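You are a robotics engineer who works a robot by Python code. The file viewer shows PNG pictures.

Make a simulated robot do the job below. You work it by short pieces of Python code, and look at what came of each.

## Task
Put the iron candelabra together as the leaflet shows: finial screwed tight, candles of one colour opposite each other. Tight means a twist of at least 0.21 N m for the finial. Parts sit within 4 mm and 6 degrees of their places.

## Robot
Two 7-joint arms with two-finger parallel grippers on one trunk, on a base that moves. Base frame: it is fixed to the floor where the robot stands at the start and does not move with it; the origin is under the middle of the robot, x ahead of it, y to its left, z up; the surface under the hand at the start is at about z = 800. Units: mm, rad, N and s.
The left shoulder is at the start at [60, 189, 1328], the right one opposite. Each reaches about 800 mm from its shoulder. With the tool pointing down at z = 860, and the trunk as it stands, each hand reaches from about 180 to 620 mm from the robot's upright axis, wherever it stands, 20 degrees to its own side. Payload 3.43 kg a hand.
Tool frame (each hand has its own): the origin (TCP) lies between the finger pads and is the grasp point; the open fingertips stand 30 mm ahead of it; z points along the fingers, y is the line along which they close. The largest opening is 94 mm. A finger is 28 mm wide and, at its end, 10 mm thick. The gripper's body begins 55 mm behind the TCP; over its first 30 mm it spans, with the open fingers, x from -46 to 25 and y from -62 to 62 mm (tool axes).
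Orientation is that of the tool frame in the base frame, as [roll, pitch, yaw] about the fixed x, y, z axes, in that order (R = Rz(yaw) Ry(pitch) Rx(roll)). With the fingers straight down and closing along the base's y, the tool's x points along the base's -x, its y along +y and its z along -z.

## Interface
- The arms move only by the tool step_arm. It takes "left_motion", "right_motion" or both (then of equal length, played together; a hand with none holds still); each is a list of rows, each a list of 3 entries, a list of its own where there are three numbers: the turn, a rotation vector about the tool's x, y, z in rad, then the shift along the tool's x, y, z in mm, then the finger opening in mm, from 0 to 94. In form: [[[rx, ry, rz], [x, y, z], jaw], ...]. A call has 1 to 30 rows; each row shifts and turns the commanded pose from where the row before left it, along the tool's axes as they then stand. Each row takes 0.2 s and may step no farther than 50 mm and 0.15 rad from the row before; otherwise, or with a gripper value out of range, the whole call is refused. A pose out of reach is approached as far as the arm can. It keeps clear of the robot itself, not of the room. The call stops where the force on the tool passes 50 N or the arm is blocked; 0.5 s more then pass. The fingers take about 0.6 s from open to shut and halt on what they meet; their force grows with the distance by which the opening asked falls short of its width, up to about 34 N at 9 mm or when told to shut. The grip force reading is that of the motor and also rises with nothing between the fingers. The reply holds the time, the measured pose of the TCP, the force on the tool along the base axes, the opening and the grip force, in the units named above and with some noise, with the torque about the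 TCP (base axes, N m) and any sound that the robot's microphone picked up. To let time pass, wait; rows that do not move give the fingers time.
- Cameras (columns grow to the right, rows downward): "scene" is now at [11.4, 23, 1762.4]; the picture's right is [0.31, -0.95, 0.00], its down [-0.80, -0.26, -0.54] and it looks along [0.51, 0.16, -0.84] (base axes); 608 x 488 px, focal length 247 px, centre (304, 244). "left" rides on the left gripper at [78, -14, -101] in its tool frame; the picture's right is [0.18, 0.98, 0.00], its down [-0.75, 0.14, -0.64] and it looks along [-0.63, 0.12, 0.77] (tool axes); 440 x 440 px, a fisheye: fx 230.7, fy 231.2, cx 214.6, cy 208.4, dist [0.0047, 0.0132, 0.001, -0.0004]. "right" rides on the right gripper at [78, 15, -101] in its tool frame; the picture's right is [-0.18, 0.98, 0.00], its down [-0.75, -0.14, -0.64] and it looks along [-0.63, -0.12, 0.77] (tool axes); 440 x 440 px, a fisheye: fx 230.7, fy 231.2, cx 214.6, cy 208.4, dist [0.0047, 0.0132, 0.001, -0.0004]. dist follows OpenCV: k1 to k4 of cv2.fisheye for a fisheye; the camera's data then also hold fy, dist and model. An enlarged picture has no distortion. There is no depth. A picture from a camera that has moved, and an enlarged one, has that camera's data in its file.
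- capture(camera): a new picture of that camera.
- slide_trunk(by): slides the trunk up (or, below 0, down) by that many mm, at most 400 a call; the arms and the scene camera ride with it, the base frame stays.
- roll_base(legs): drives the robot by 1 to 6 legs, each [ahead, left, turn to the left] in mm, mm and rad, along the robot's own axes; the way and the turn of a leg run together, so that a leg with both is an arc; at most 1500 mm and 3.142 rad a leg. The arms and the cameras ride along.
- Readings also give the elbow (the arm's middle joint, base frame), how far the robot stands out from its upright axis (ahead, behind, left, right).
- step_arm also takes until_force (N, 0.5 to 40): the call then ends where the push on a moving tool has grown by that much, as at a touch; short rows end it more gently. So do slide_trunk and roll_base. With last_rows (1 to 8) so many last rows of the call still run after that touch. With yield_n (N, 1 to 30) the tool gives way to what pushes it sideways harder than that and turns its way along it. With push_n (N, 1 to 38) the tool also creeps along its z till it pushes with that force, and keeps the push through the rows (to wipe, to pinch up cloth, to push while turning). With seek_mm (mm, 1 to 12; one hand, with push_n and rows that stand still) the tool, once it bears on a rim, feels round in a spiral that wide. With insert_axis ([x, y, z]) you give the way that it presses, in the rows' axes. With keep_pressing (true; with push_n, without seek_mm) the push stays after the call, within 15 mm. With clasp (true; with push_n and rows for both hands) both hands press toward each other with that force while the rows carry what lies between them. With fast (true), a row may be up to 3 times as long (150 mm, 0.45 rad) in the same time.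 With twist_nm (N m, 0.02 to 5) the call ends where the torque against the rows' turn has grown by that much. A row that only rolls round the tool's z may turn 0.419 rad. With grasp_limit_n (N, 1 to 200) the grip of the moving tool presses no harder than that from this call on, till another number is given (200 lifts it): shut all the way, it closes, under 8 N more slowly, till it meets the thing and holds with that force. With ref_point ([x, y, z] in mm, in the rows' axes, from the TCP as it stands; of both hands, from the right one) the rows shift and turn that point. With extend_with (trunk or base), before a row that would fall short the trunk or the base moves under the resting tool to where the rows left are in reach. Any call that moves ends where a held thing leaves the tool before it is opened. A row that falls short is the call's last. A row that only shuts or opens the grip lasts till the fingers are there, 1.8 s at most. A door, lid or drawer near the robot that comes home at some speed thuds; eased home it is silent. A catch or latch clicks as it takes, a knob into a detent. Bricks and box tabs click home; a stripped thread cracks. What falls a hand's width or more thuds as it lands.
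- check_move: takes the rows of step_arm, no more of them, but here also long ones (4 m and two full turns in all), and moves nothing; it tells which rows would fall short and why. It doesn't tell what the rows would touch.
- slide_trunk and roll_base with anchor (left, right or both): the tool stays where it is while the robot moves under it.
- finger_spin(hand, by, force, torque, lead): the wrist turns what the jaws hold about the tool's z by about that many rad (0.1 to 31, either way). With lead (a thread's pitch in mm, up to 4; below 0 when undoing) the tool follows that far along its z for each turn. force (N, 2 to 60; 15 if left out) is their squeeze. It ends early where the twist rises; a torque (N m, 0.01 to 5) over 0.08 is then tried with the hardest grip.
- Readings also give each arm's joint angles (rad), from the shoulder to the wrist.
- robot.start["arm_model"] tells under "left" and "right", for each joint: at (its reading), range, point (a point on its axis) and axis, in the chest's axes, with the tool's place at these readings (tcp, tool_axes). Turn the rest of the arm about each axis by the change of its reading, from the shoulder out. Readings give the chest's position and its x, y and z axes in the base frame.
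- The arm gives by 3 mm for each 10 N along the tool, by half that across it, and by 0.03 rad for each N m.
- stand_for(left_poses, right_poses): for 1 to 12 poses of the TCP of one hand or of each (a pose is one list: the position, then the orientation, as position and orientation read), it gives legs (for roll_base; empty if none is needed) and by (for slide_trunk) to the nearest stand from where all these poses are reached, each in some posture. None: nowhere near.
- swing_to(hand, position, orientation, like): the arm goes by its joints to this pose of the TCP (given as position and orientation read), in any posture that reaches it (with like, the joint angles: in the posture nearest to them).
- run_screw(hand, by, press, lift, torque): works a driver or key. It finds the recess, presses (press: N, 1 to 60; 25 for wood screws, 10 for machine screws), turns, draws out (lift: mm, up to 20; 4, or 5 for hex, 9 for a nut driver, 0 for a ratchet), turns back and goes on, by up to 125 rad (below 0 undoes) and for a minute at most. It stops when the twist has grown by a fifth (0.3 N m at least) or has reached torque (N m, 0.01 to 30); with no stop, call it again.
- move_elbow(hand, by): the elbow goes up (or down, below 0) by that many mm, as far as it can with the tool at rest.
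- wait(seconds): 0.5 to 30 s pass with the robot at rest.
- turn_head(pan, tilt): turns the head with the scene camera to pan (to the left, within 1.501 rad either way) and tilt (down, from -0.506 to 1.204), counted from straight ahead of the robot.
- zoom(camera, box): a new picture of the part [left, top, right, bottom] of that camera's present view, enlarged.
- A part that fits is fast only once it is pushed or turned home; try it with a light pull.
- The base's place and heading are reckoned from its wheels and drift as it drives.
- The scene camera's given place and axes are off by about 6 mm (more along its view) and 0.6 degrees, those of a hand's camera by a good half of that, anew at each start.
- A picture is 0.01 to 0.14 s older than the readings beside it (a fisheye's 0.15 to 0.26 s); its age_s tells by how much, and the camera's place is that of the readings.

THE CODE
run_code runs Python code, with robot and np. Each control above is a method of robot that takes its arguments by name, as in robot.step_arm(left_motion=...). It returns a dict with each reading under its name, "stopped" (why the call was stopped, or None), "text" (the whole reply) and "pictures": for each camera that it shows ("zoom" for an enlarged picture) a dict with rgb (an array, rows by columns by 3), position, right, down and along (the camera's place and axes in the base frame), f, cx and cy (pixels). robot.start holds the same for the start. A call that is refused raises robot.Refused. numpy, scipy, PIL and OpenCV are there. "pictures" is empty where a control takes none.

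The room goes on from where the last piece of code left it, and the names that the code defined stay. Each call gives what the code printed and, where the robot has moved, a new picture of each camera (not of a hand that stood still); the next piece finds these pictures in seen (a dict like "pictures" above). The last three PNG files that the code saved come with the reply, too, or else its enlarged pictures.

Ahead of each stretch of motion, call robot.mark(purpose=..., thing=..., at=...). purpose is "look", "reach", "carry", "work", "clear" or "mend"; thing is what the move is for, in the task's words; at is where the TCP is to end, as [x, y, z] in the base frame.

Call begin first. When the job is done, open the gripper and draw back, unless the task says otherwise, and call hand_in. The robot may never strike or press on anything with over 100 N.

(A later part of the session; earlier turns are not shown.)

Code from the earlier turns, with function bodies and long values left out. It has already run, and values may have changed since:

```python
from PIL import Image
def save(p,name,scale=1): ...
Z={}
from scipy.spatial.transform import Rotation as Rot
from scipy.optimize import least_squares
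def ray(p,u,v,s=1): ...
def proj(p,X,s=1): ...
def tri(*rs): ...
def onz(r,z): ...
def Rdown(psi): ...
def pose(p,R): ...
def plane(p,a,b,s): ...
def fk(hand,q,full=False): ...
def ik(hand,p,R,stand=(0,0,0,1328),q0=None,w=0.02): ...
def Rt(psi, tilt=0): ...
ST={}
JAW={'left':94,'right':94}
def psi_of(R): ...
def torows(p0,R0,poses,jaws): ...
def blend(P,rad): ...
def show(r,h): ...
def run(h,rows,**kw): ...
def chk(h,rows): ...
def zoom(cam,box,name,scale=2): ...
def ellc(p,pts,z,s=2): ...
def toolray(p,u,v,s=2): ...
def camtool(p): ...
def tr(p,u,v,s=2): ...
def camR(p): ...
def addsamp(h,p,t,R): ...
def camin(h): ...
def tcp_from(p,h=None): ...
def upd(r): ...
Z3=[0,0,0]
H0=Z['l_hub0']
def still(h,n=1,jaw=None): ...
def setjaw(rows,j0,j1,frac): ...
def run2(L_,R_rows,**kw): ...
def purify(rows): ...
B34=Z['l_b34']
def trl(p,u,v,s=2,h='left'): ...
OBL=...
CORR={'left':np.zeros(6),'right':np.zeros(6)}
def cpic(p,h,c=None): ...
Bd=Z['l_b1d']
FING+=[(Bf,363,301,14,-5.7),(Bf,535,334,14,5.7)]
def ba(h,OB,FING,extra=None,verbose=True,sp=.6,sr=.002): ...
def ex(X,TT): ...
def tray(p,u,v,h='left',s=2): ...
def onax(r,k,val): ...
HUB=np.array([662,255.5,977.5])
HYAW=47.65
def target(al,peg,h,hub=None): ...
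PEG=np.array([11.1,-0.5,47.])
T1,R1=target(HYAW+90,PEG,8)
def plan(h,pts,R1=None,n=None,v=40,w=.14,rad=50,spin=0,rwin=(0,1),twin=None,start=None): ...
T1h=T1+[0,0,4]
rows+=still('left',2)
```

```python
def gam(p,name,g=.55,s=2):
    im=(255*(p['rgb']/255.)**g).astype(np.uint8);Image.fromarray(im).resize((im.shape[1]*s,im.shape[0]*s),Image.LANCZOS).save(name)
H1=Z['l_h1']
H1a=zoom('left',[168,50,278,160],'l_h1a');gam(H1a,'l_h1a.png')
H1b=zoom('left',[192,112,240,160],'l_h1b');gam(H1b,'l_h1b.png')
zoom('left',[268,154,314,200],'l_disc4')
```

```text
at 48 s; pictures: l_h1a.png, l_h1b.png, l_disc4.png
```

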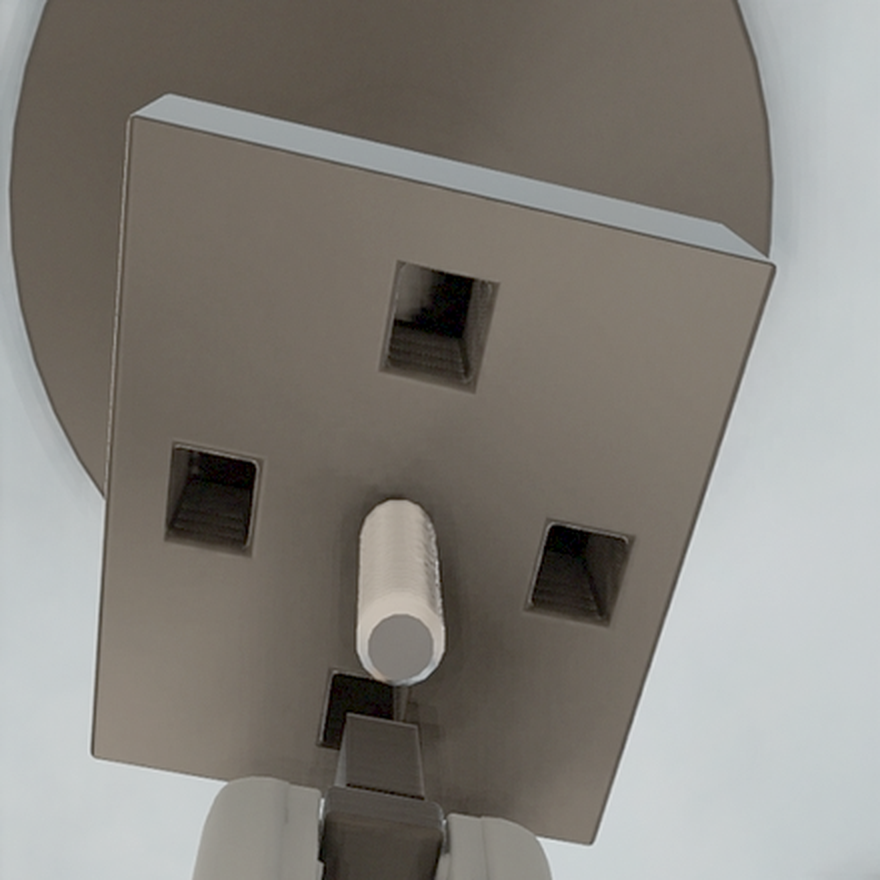

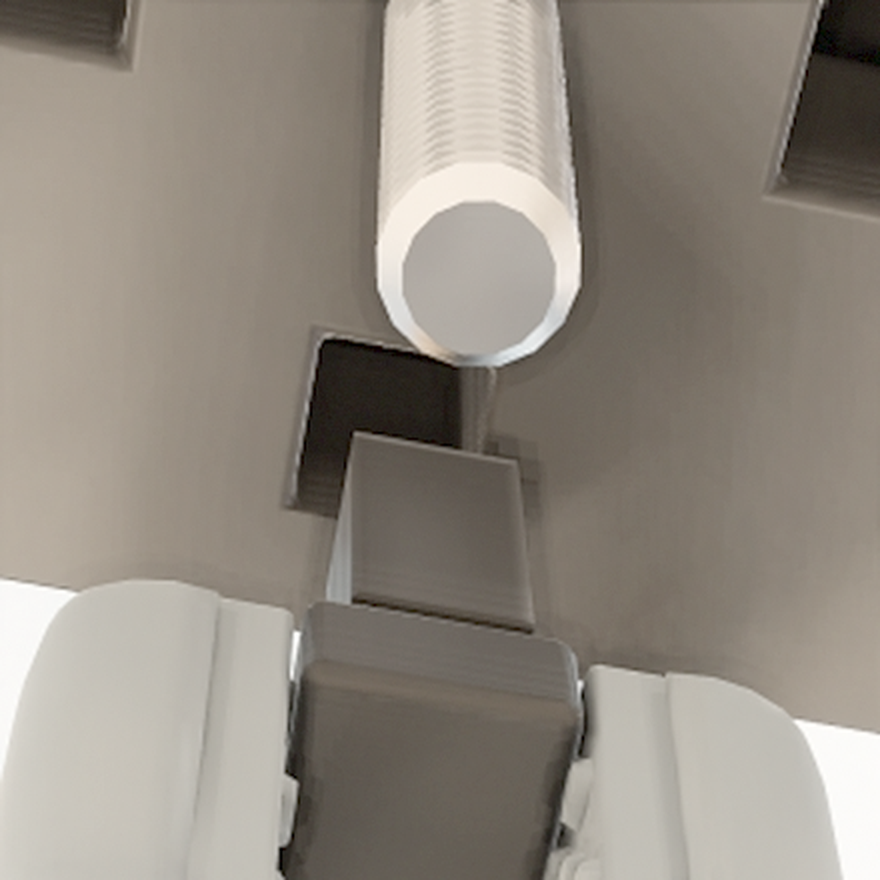

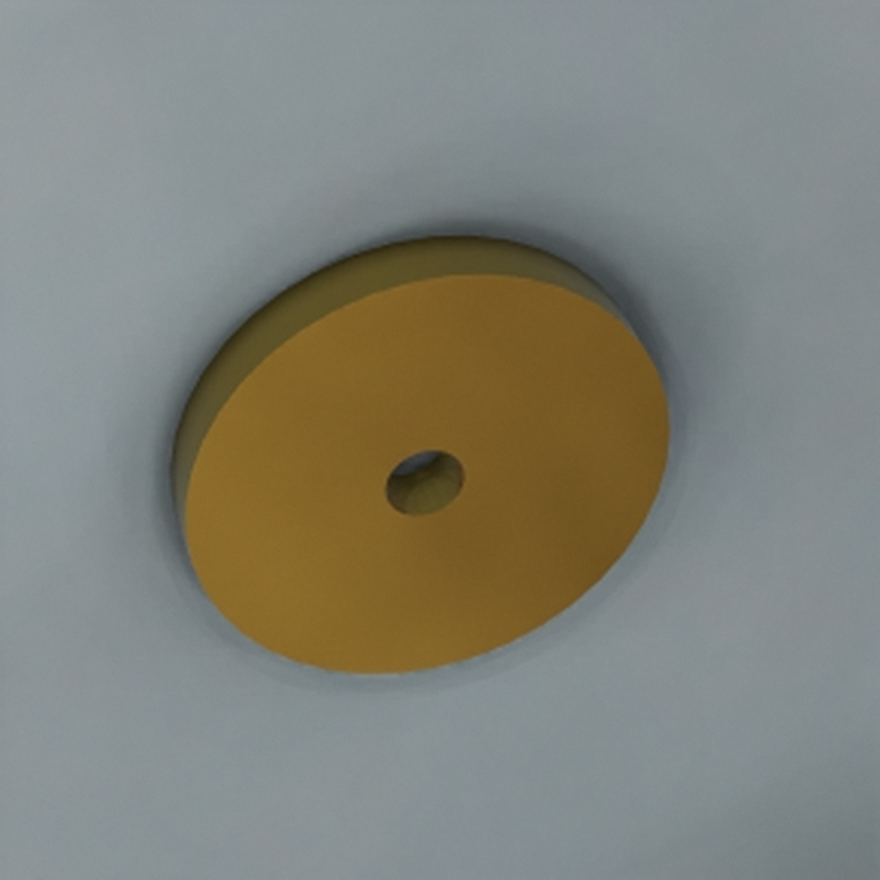

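```python
OBL['disc'].append((Z['l_disc4'],425,483))
OBL['h182']=[(H0,371,283),(H1a,593,846)];OBL['h92']=[(H0,709,574),(H1a,91,756)];OBL['h2']=[(H0,547,761),(H1a,130,117)];OBL['h272']=[(H0,213,511),(H1a,776,265)]
OBL['stud']=[(H0,349,609),(H1a,401,646)]
def ex(X,TT):
    t,R=TT[id(Bd)];hz=np.array([X[k][2] for k in('h2','h92','h182','h272')])
    return [(((X['rackNR']-t)@R)[2]-30)/.5,(X['rackNR'][2]-X['rackFR'][2])/.2,(X['rackNR'][2]-X['rackNL'][2])/.3,(X['tabF'][2]-X['tabN'][2])/.2]+list((hz-hz.mean())/.15)
c,Xs,s=ba('left',OBL,FING,ex);CORR['left']=c
P=np.array([Xs[k] for k in('h2','h92','h182','h272')]);print(P.mean(0),[round(np.linalg.norm(P[i]-P[i-1]),2) for i in range(4)])
def tproj(p,X,h='left',s=2):
    c=CORR[h];o,Q=camin(h);y=(Rot.from_rotvec(c[3:])*Q).inv().apply(np.atleast_2d(X)-o-c[:3]);return np.c_[p['cx']+p['f']*y[:,0]/y[:,2],p['cy']+p['f']*y[:,1]/y[:,2]]*s
def fithub(obs,h='left',a=62.,free=False):
    """obs: (pic,u,v,(mx,my)) with model x along the tool's x; pose in the tool frame"""
    def f(x):
        Rm=Rot.from_rotvec(x[3:6]);return np.concatenate([tproj(p,x[:3]+Rm.apply([m[0],m[1],m[2] if len(m)>2 else 0]),h)[0]-[u,v] for p,u,v,m in obs]+[x[3:5]/.004])
    s=least_squares(f,[31,0,55,0,0,0.]);print('hub in tool',s.x[:3],np.degrees(s.x[3:]),'res',np.round(s.fun,1));return s.x
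a=31
x=fithub([(H1a,130,117,(a,-a)),(H1a,776,265,(a,a)),(H1a,593,846,(-a,a)),(H1a,91,756,(-a,-a))])
Rm=Rot.from_rotvec(x[3:]);n=Rm.apply([0,0,1])
def onhub(p,u,v,x,dz=0,h='left'):
    Rm=Rot.from_rotvec(x[3:]);n=Rm.apply([0,0,1]);o,d=tray(p,u,v,h);X=o+d*((x[:3]+n*dz-o)@n)/(d@n);return X,Rm.inv().apply(X-x[:3])
for uv in [(398,260),(499,283),(474,394),(379,370),(172,441),(264,458),(252,558),(164,541),(546,518),(635,536),(610,628),(523,609)]: print(onhub(H1a,*uv,x)[1])
for uv in [(311,325),(281,509)]: print('target hole',onhub(H1b,*uv,x))
for xp in (15,15.5): print([onax(tray(H1b,*uv),0,xp) for uv in [(353,432),(518,460),(352,599),(534,626)]])
```

```text
corr [-2.59  1.23 -1.13] [ 0.04 -0.57 -0.25] sd [0.55 0.27 0.87] [0.08 0.13 0.15] drift [2.89 0.68] 0.2050375959027211 finger [13.87  0.84 29.6 ] rms 0.6188034144502228 3.4029153611699243
[ 283.1  369.3 1286.6] [-0.04 -0.01  0.37] [-0.01  0.   -0.01]
[ 511.8  476.8 1286.5] [0.39 0.19 0.12] [ 0.01 -0.04  0.03]
[ 513.1  476.7 1286.6] [-0.19 -0.06  0.03] [ 0.    0.01 -0.02]
[ 542.3  466.6 1052.5] [ 0.34  0.24 -0.28] [-0.02  0.02 -0.  ]
[ 544.1  468.8 1025.1] [-0.2  -0.92 -0.06] [ 0.03 -0.01  0.06]
[ 544.9  468.  1012.6] [ 0.15 -0.1   0.78] [ 0.    0.04 -0.02]
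[ 552.7  469.3 1066.7] [ 0.06  0.72 -2.04] [-0.02 -0.08  0.02]
[ 706.3  233.8 1136.4] [-0.58 -0.21 -0.04] [-0.01  0.03  0.02]
rackFR [508.92 422.16 875.47]
rackNR [487.4  420.26 875.48]
screw [499.75 407.98 805.65]
tabF [511.95 400.2  802.27]
tabN [488.37 398.2  802.27]
disc [450.26 233.82 808.77]
b1a [498.99 445.25 884.36]
b1b [497.79 456.72 883.76]
b1c [472.96 442.64 880.82]
b1d [471.97 454.39 880.81]
cup3 [366.3  582.01 897.05]
cup4 [361.45 650.55 897.19]
rackNL [465.75 686.76 875.54]
h182 [619.35 255.53 979.05]
h92 [660.76 300.4  979.07]
h2 [706.14 259.12 979.04]
h272 [664.83 213.89 979.07]
stud [ 662.87  257.1  1011.07]
[662.77 257.23 979.06] [np.float64(61.26), np.float64(61.35), np.float64(61.06), np.float64(61.66)]
hub in tool [30.46 -1.85 58.72] [-0.08 -0.1  -0.23] res [-0.3 -0.3  0.2  0.7  0.3 -0.8 -0.   0.3 -0.4 -0.4]
[24.72 -4.84  0.  ]
[24.68  5.15  0.  ]
[14.9   4.97  0.  ]
[15.22 -4.89  0.  ]
[  4.89 -24.7    0.  ]
[  5.06 -15.14   0.  ]
[ -5.04 -15.08   0.  ]
[ -5.07 -24.64  -0.  ]
[ 4.84 15.23  0.  ]
[ 4.85 25.1   0.  ]
[-5.03 25.3   0.  ]
[-4.82 15.2  -0.  ]
target hole (array([15.27, -6.8 , 58.71]), array([-15.18,  -5.02,   0.  ]))
target hole (array([ 5.72, -6.73, 58.69]), array([-24.72,  -4.98,  -0.  ]))
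[array([15.  , -4.47, 47.25]), array([15.  ,  3.38, 47.6 ]), array([15.  , -4.2 , 29.57]), array([15.  ,  3.71, 30.16])]
[array([15.5 , -4.53, 46.02]), array([15.5 ,  3.25, 46.36]), array([15.5 , -4.27, 28.48]), array([15.5 ,  3.57, 29.07])]
at 48 s; pictures: none, as the robot has not moved
```

```python
r=run('left',[[[0,0,-.004],[-0.1,-1.25,4.5],0],[Z3,[0,0,3],0]]+still('left',2))
p=zoom('left',[192,112,240,160],'l_h1c');gam(p,'l_h1c.png')
```

```text
left t 48.4 p [ 641.2   276.64 1031.17] psi 137.81 zax [0.0056, -0.0021, -1.0] F [3.0, -1.9, 3.2] T [-0.18, -0.22, -0.01] w 11.4 34.1 stopped None q [-0.049, 0.997, -0.202, 2.182, 0.009, 0.159, 2.452]
    left joints allow a turn about the tool's z of: [5.411, -0.524]
at 48 s; pictures: scene, left, l_h1c.png
```

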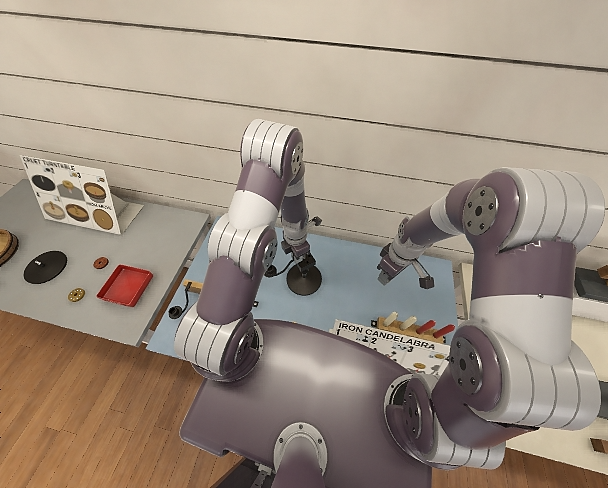

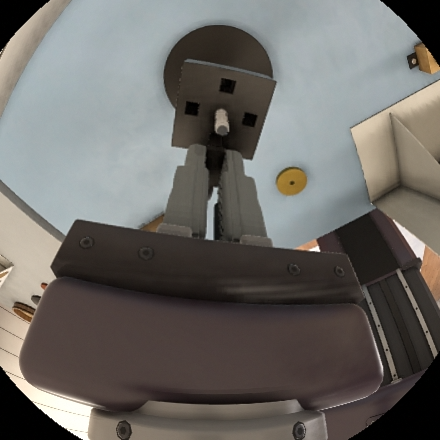

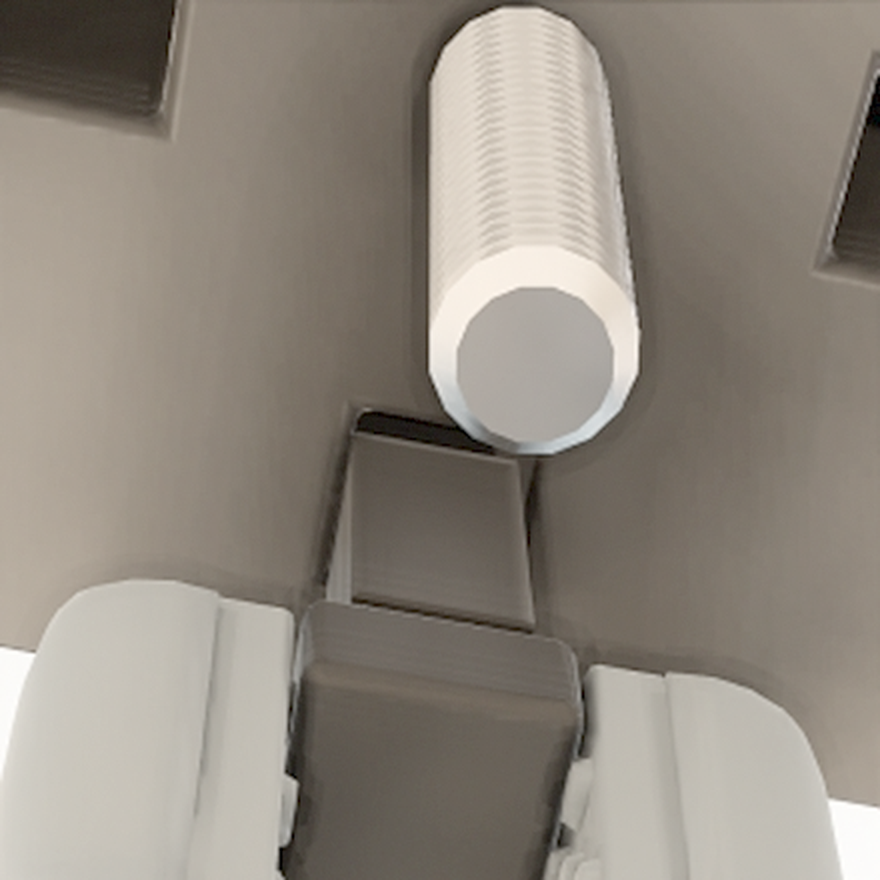

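```python
H1c=Z['l_h1c']
p=zoom('left',[168,55,282,169],'l_h1d');gam(p,'l_h1d.png')
t,R=ST['left'];print('hub by model',R.inv().apply(P.mean(0)-t))
zoom('scene',[270,235,330,295],'s_h1',1.6)
rp=robot.capture(camera='right')['pictures']['right'];uv=proj(rp,P.mean(0));print(uv)
p=zoom('right',[uv[0]-25,uv[1]-30,uv[0]+25,uv[1]+20],'r_h1');gam(p,'r_h1.png')
```

```text
hub by model [28.71  0.01 52.28]
[301.73 250.77]
at 48 s; pictures: l_h1d.png, s_h1.png, r_h1.png
```

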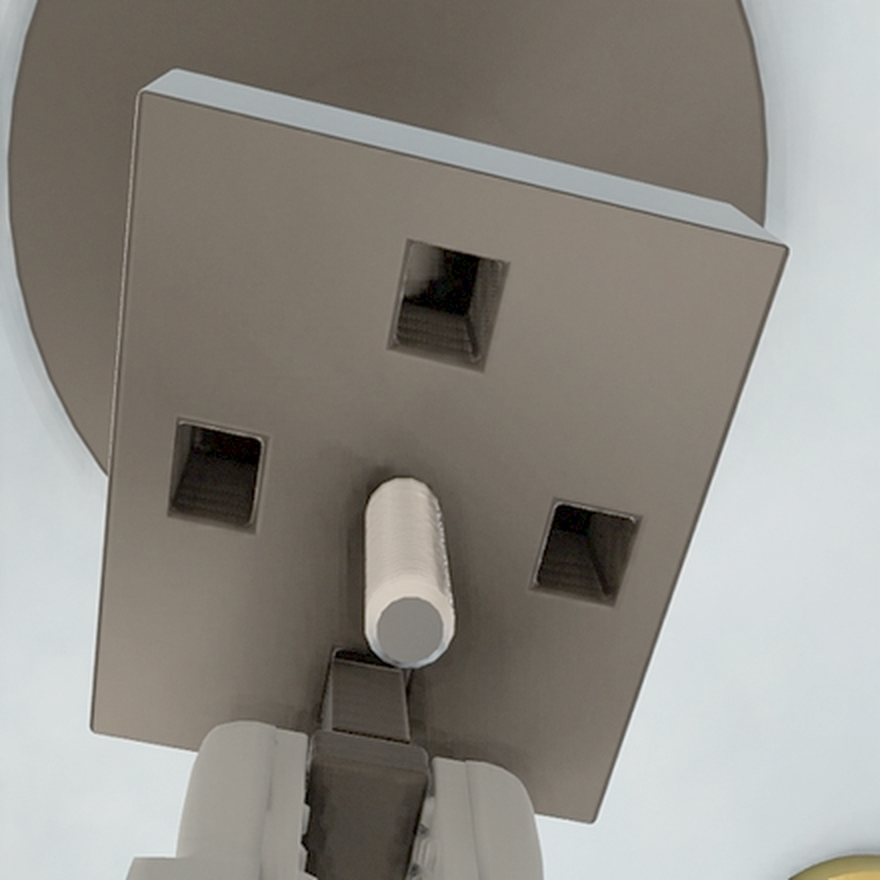

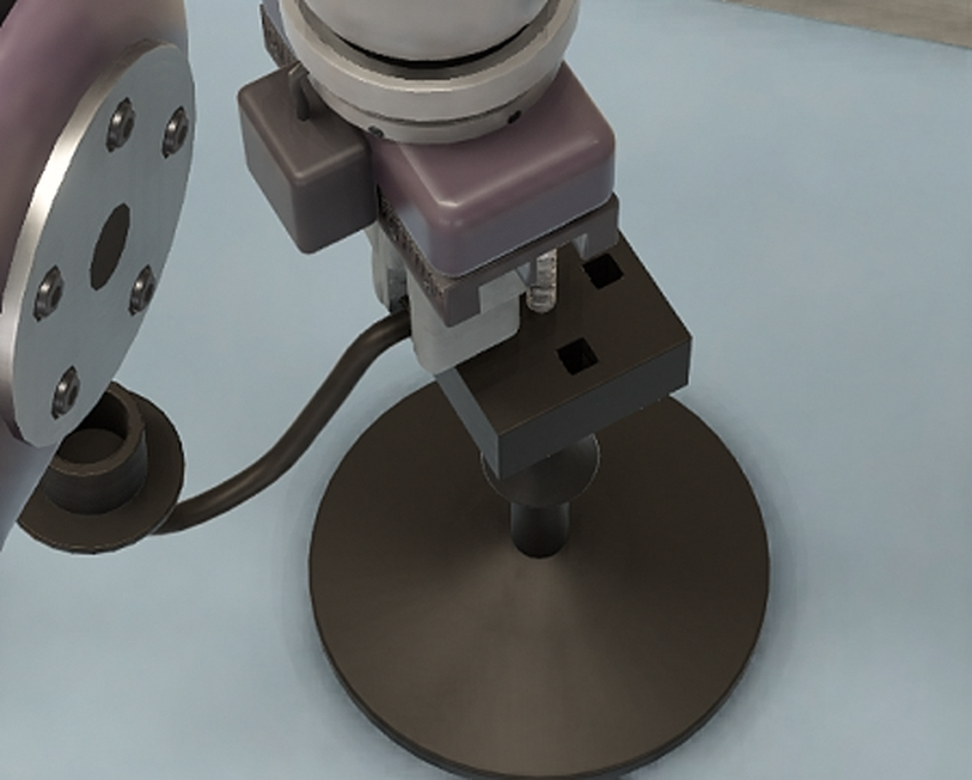

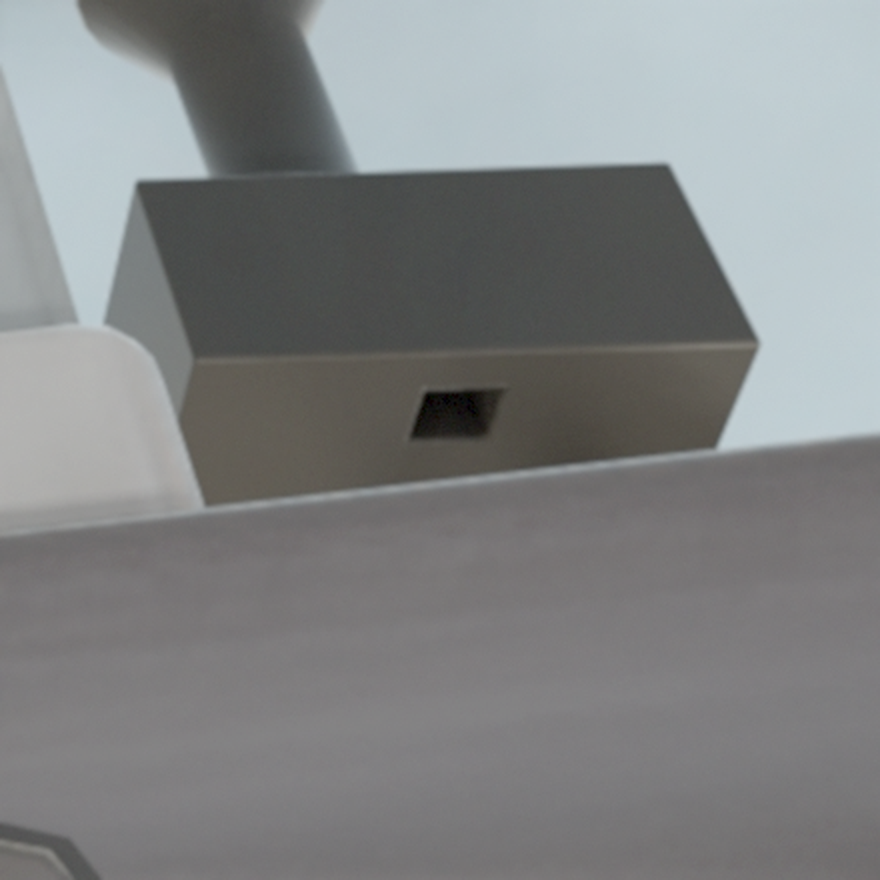

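```python
H1d=Z['l_h1d']
for a in (31,30.7):
    x=fithub([(H1d,138,91,(a,-a)),(H1d,790,249,(a,a)),(H1d,597,824,(-a,a)),(H1d,89,730,(-a,-a))])
    print('hole corner',onhub(H1c,346,400,x),'peg edge on hub plane',[onhub(H1c,*uv,x)[1] for uv in[(353,432),(518,460)]])
    for dz in(-2,-4): print(dz,[onhub(H1c,*uv,x,dz)[1] for uv in[(353,432),(518,460)]])
```

```text
hub in tool [29.51  0.45 52.92] [-0.15 -0.07  0.29] res [ 0.1  0.3  1.  -0.7 -2.2 -0.4  0.7  0.9 -0.6 -0.3]
hole corner (array([14.22, -4.72, 52.91]), array([-15.31,  -5.1 ,  -0.  ])) peg edge on hub plane [array([-16.79,  -4.49,  -0.  ]), array([-16.59,   3.62,  -0.  ])]
-2 [array([-15.98,  -4.59,  -2.  ]), array([-15.79,   3.41,  -2.  ])]
-4 [array([-15.18,  -4.7 ,  -4.  ]), array([-14.99,   3.19,  -4.  ])]
hub in tool [29.95  0.33 51.42] [-0.15 -0.07  0.29] res [ 0.1  0.3  1.  -0.7 -2.2 -0.4  0.7  0.9 -0.6 -0.3]
hole corner (array([14.82, -4.8 , 51.41]), array([-15.16,  -5.05,  -0.  ])) peg edge on hub plane [array([-16.63,  -4.44,   0.  ]), array([-16.43,   3.58,   0.  ])]
-2 [array([-15.82,  -4.55,  -2.  ]), array([-15.63,   3.37,  -2.  ])]
-4 [array([-15.02,  -4.66,  -4.  ]), array([-14.83,   3.16,  -4.  ])]
at 48 s; pictures: none, as the robot has not moved
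```

```python
rows=[[Z3,[1.2,0.4,0],0]]+[[Z3,[0,0,d],0] for d in (1,2,3,4,4,3,1.5,1,1,1,1)]
r=run('left',rows,until_force=4)
p=zoom('left',[165,100,275,210],'l_h1e');gam(p,'l_h1e.png')
```

```text
left t 49.9 p [ 640.7   276.39 1027.39] psi 137.85 zax [-0.0004, 0.001, -1.0] F [0.0, 0.7, -1.1] T [-0.05, -0.11, 0.03] w 11.4 34.4 stopped stopped in row 5 (left hand): the force on the tool changed by as much as was asked; the commanded pose now lies on the row's line, as far along as the tool got q [-0.054, 1.011, -0.197, 2.168, -0.005, 0.161, 2.471]
    left joints allow a turn about the tool's z of: [5.411, -0.524]
    stopped in row 5 (left hand): the force on the tool changed by as much as was asked; the commanded pose now lies on the row's line, as far along as the tool got
at 50 s; pictures: scene, left, l_h1e.png
```

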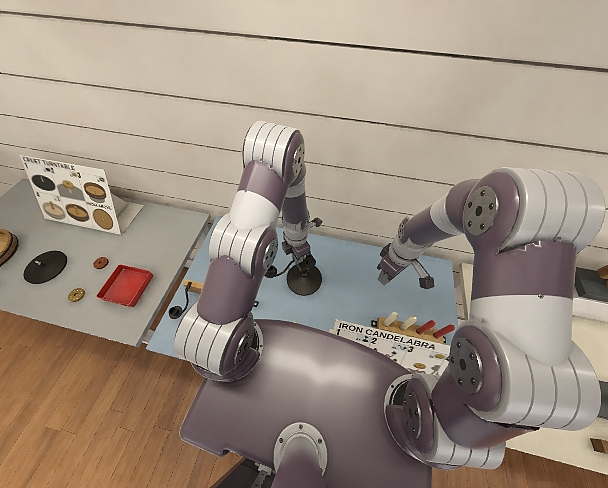

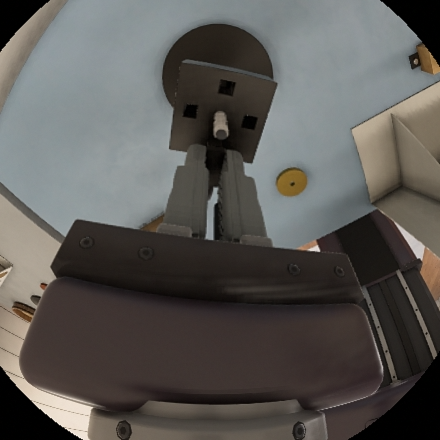

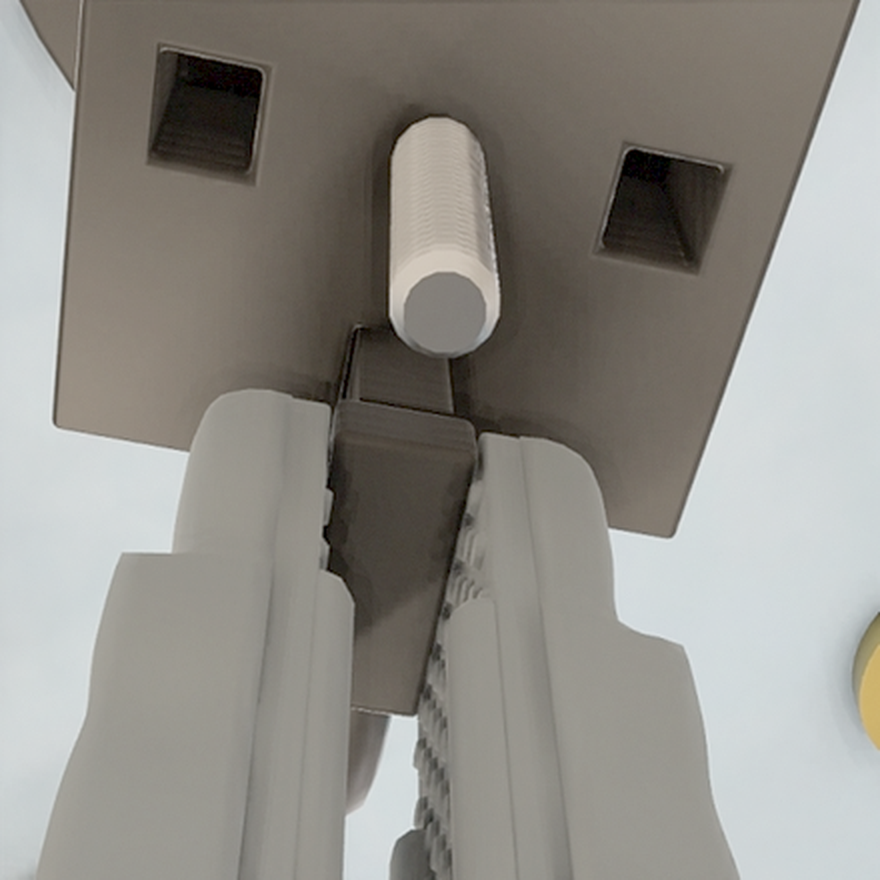

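```python
rows=[[Z3,[0,0,d],0] for d in (2,3,4,4,3,1.5,1,1,1,1)]
r=run('left',rows,until_force=7)
p=zoom('left',[165,100,275,210],'l_h1f');gam(p,'l_h1f.png')
```

```text
left t 51.7 p [ 639.69  277.79 1012.21] psi 137.73 zax [0.0017, -0.0013, -1.0] F [-1.5, 1.4, -5.3] T [-0.19, -0.2, -0.06] w 11.4 33.9 stopped stopped in row 6 (left hand): the force on the tool changed by as much as was asked; the commanded pose now lies on the row's line, as far along as the tool got q [-0.051, 1.044, -0.182, 2.147, 0.019, 0.127, 2.442]
    left joints allow a turn about the tool's z of: [5.411, -0.524]
    stopped in row 6 (left hand): the force on the tool changed by as much as was asked; the commanded pose now lies on the row's line, as far along as the tool got
at 52 s; pictures: scene, left, l_h1f.png
```

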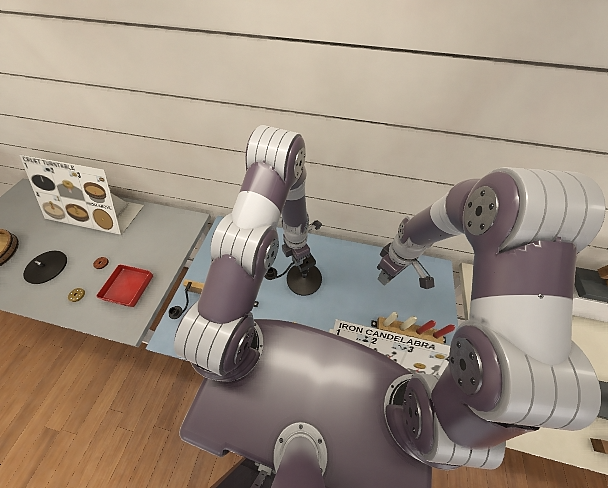

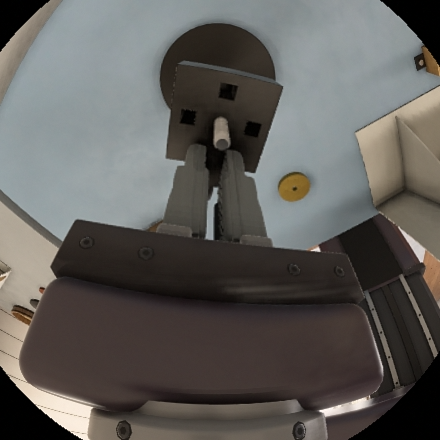

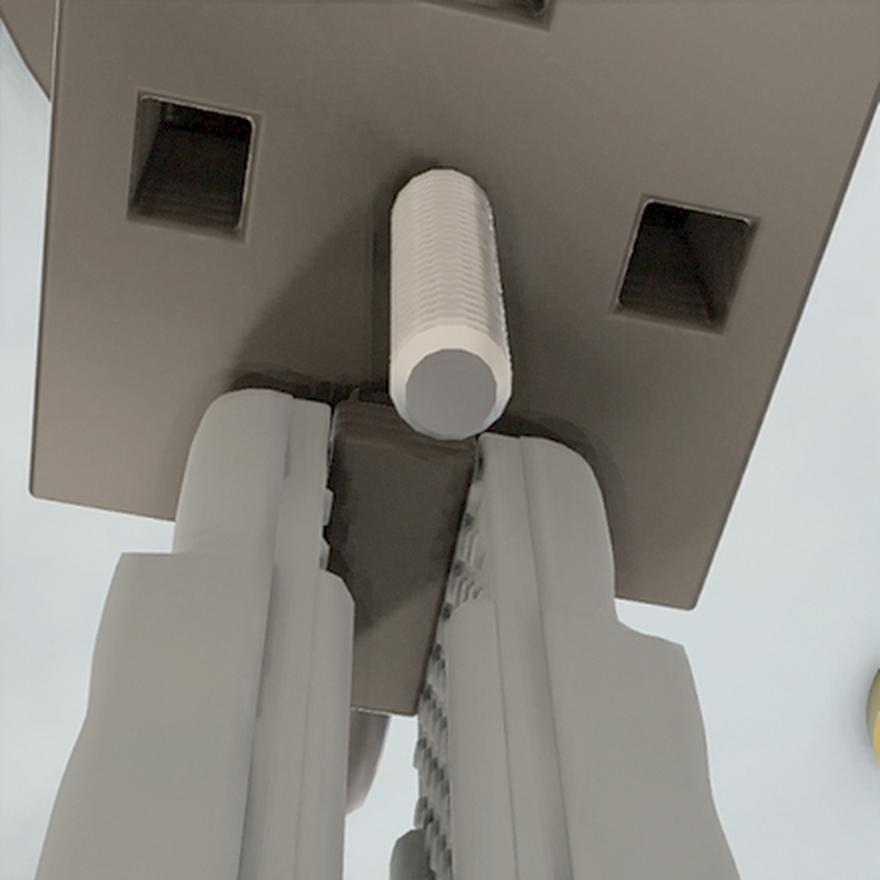

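```python
robot.mark(purpose='work',thing='first candelabra arm',at=[639.5,278,1008.5])
rows=[[Z3,[-0.4,0,1.5],0]]+[[Z3,[0,0,d],0] for d in (1.5,1.5,1,1,1,1)]+still('left',2)
r=run('left',rows,until_force=18)
p=zoom('left',[165,100,275,210],'l_h1g');gam(p,'l_h1g.png')
```

```text
left t 53.7 p [ 640.71  277.98 1011.15] psi 137.71 zax [0.0018, -0.0027, -1.0] F [-4.1, 2.6, 12.8] T [-0.19, -0.16, -0.04] w 11.4 33.7 stopped None q [-0.051, 1.052, -0.18, 2.136, 0.019, 0.129, 2.442]
    left joints allow a turn about the tool's z of: [5.585, -0.524]
at 54 s; pictures: scene, l_h1g.png
```

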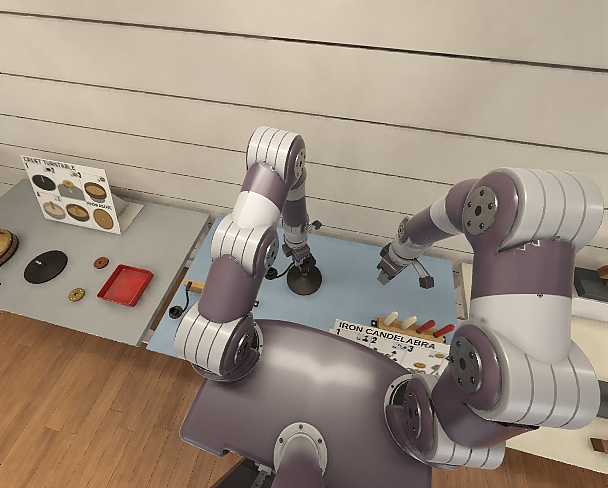

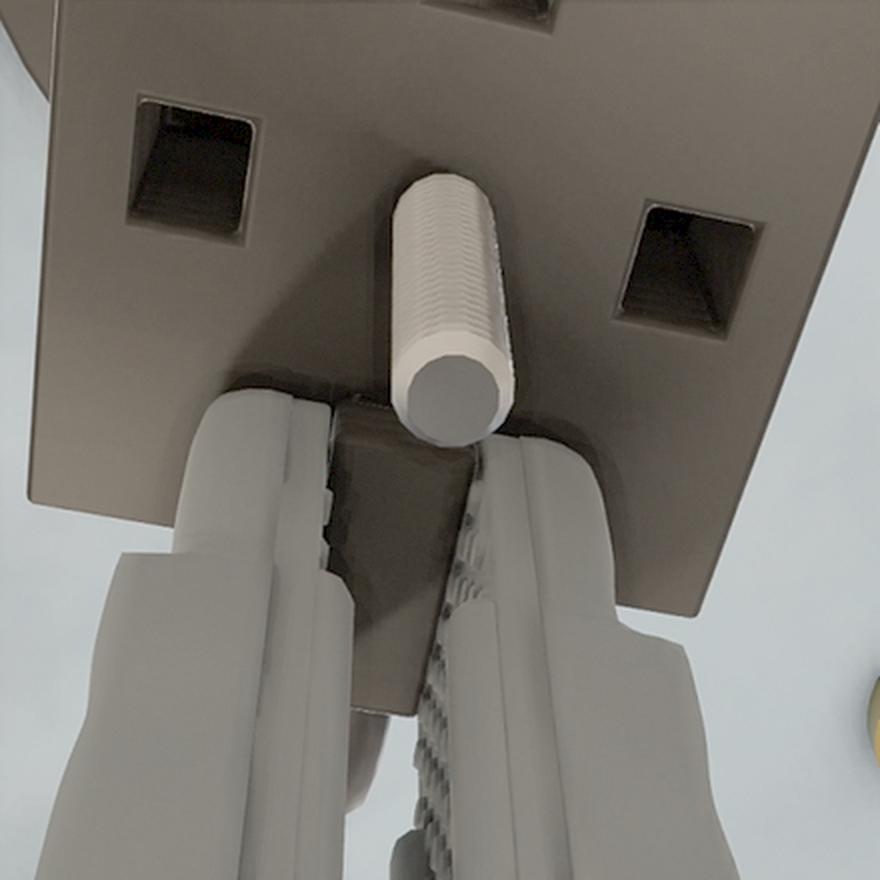

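```python
def edge_tilt(p,a,b,az):
    q=cpic(p,'left');n=np.cross(ray(q,*a,2)[1],ray(q,*b,2)[1]);m=np.array([-np.sin(az),np.cos(az),0]);d=np.cross(n,m);d/=np.linalg.norm(d)
    if d[0]<0:d=-d
    return np.degrees(np.arcsin(d[2]))
az=np.arctan2(Xs['rackNR'][0]-Xs['rackNL'][0],Xs['rackNL'][1]-Xs['rackNR'][1]);print(np.degrees(az))
print([edge_tilt(B34,a,b,az) for a,b in[((232,240),(323,412)),((103,235),(216,411)),((600,337),(661,492)),((701,340),(747,489)),((0,197),(46,292))]])
p=zoom('left',[162,55,288,181],'l_h1h');gam(p,'l_h1h.png')
p=zoom('left',[192,130,240,178],'l_h1i');gam(p,'l_h1i.png',.45)
p=zoom('scene',[280,245,325,285],'s_h1',1.6);gam(p,'s_h1.png',.6)
```

```text
4.643707229776623
[np.float64(0.8632079392075922), np.float64(3.4783232482846724), np.float64(5.2955591297702345), np.float64(3.3584315117994477), np.float64(-8.565818298128343)]
at 54 s; pictures: l_h1h.png, l_h1i.png, s_h1.png
```

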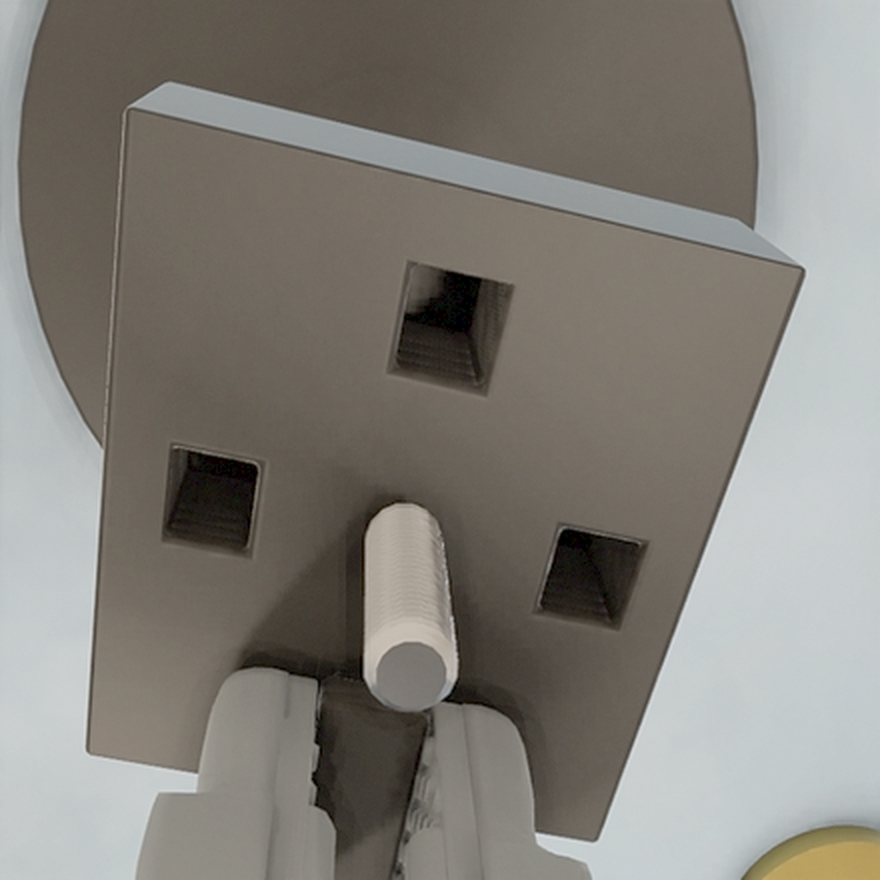

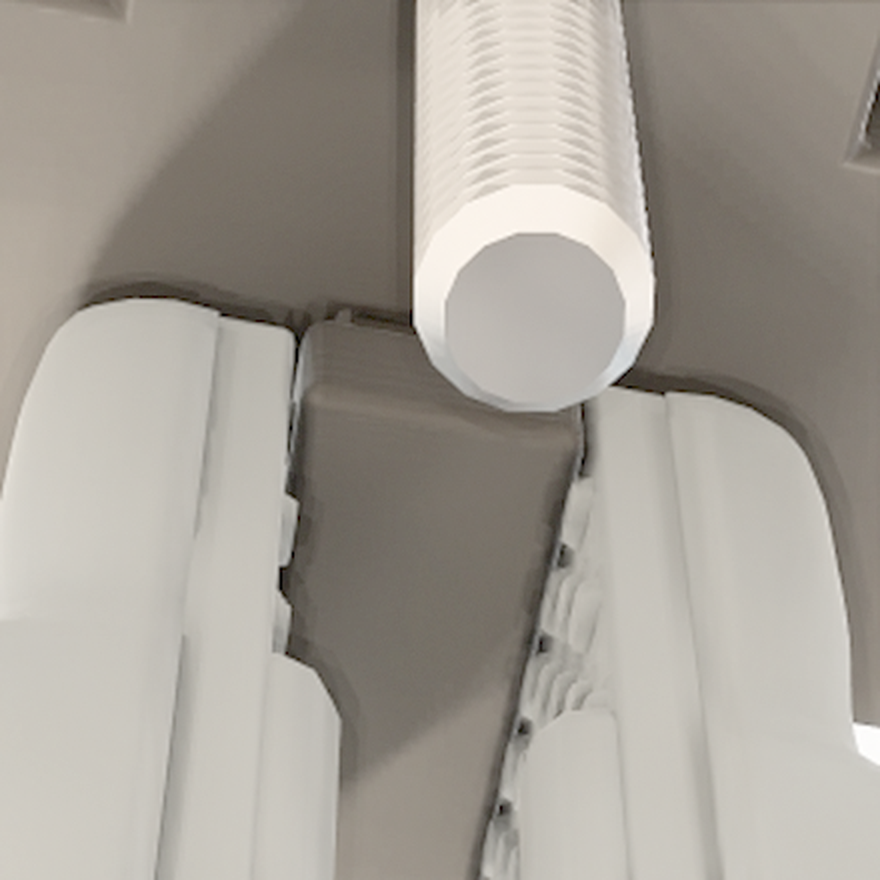

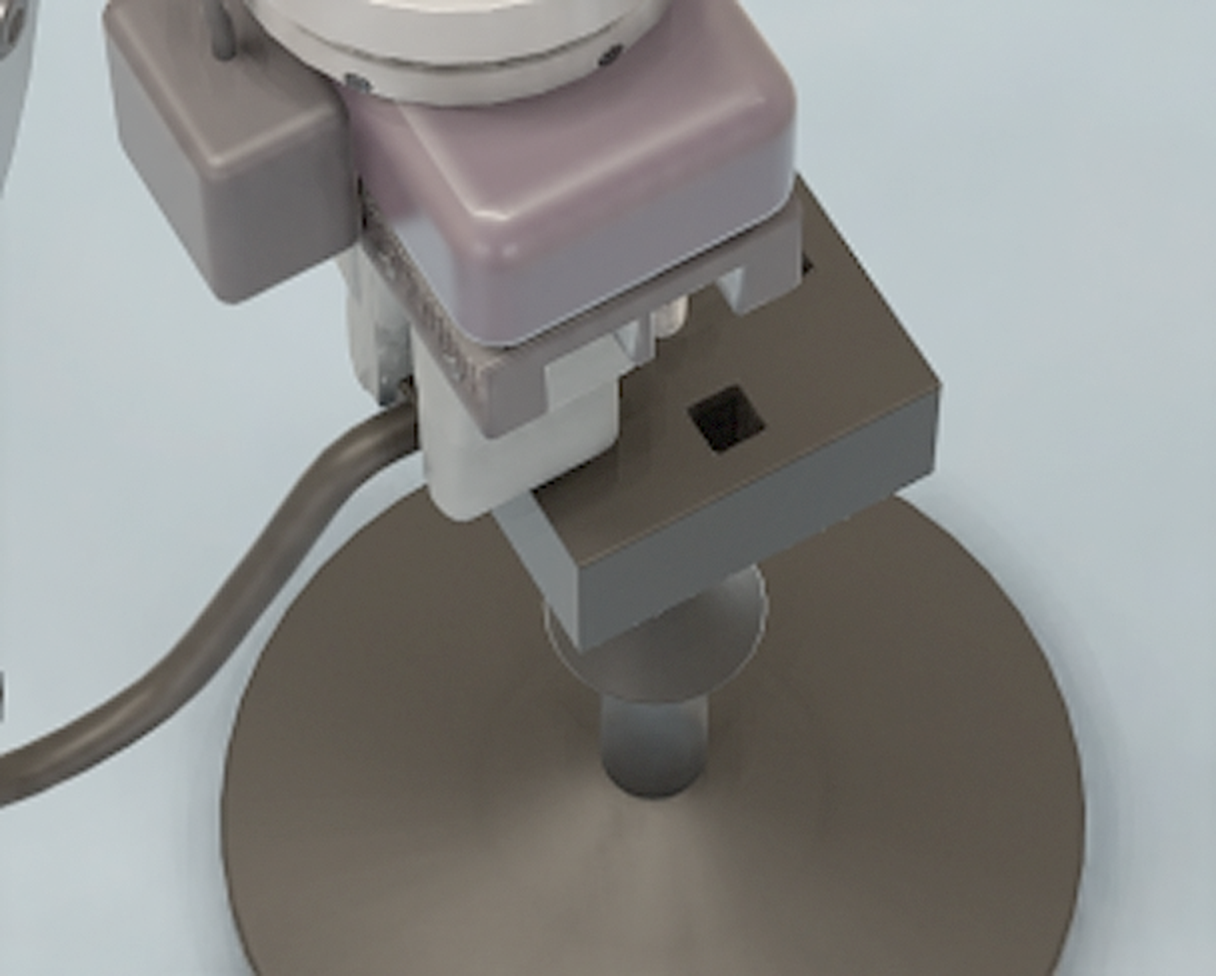

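```python
robot.mark(purpose='clear',thing='first candelabra arm',at=[640,278,1060])
r=run('left',[[Z3,[0,0,-6],22],[Z3,Z3,22]])
p=zoom('left',[165,100,275,210],'l_h1j');gam(p,'l_h1j.png')
AZ=184.7
def Gk(k): return np.array([483.96,449.4,904.6])+70*k*np.array([-np.sin(np.radians(4.64)),np.cos(np.radians(4.64)),0])
t,R=ST['left']
rows,ps=plan('left',[t+[0,0,65],Gk(1)+[0,0,150],Gk(1)+[0,0,9]],Rdown(np.radians(AZ)),v=40,rad=[35,80],rwin=(.15,.8))
rows+=still('left',2)
print(len(rows),chk('left',rows));print([np.round(x[0]).tolist() for x in ps])
```

```text
left t 54.4 p [ 640.41  276.59 1011.38] psi 137.77 zax [-0.0006, 0.0051, -1.0] F [-0.7, 0.0, 0.2] T [-0.01, 0.03, 0.02] w 22.3 0.0 stopped None q [-0.056, 1.045, -0.176, 2.145, -0.04, 0.127, 2.508]
    left joints allow a turn about the tool's z of: [5.411, -0.524]
17 every row is in reach
[[640.0, 277.0, 1018.0], [640.0, 277.0, 1037.0], [636.0, 283.0, 1066.0], [616.0, 313.0, 1073.0], [595.0, 345.0, 1070.0], [574.0, 377.0, 1067.0], [553.0, 408.0, 1065.0], [531.0, 440.0, 1062.0], [510.0, 471.0, 1057.0], [492.0, 499.0, 1040.0], [481.0, 515.0, 1008.0], [478.0, 519.0, 971.0], [478.0, 519.0, 939.0], [478.0, 519.0, 920.0], [478.0, 519.0, 914.0]]
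at 54 s; pictures: scene, left, l_h1j.png
```

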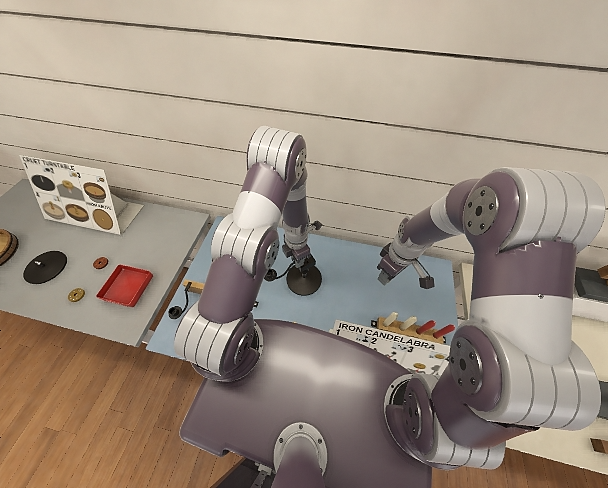

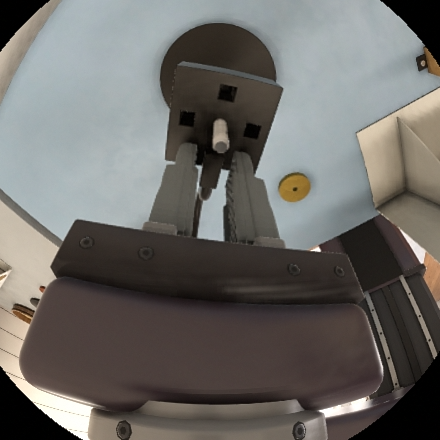

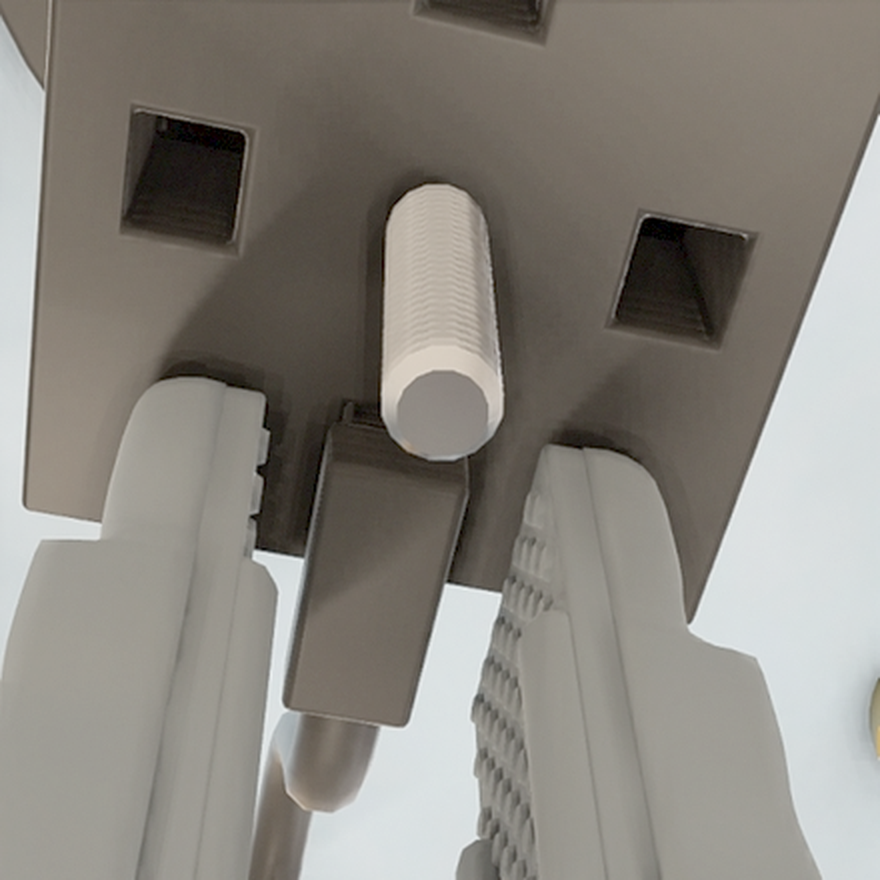

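```python
robot.mark(purpose='reach',thing='second candelabra arm',at=[float(x) for x in Gk(1)])
r=run('left',rows)
p=zoom('left',[165,115,265,215],'l_b2a')
p=zoom('scene',[255,235,335,305],'s_h2',1.6);gam(p,'s_h2.png',.7)
```

```text
left t 58.3 p [478.41 519.63 912.37] psi -175.37 zax [-0.0042, -0.0045, -1.0] F [-0.5, -0.5, 0.2] T [0.0, -0.03, -0.04] w 22.3 0.1 stopped None q [0.871, 1.229, 0.049, 2.061, -0.007, -0.194, 2.365]
    left joints allow a turn about the tool's z of: [5.236, -0.524]
at 58 s; pictures: scene, left, l_b2a.png, s_h2.png
```

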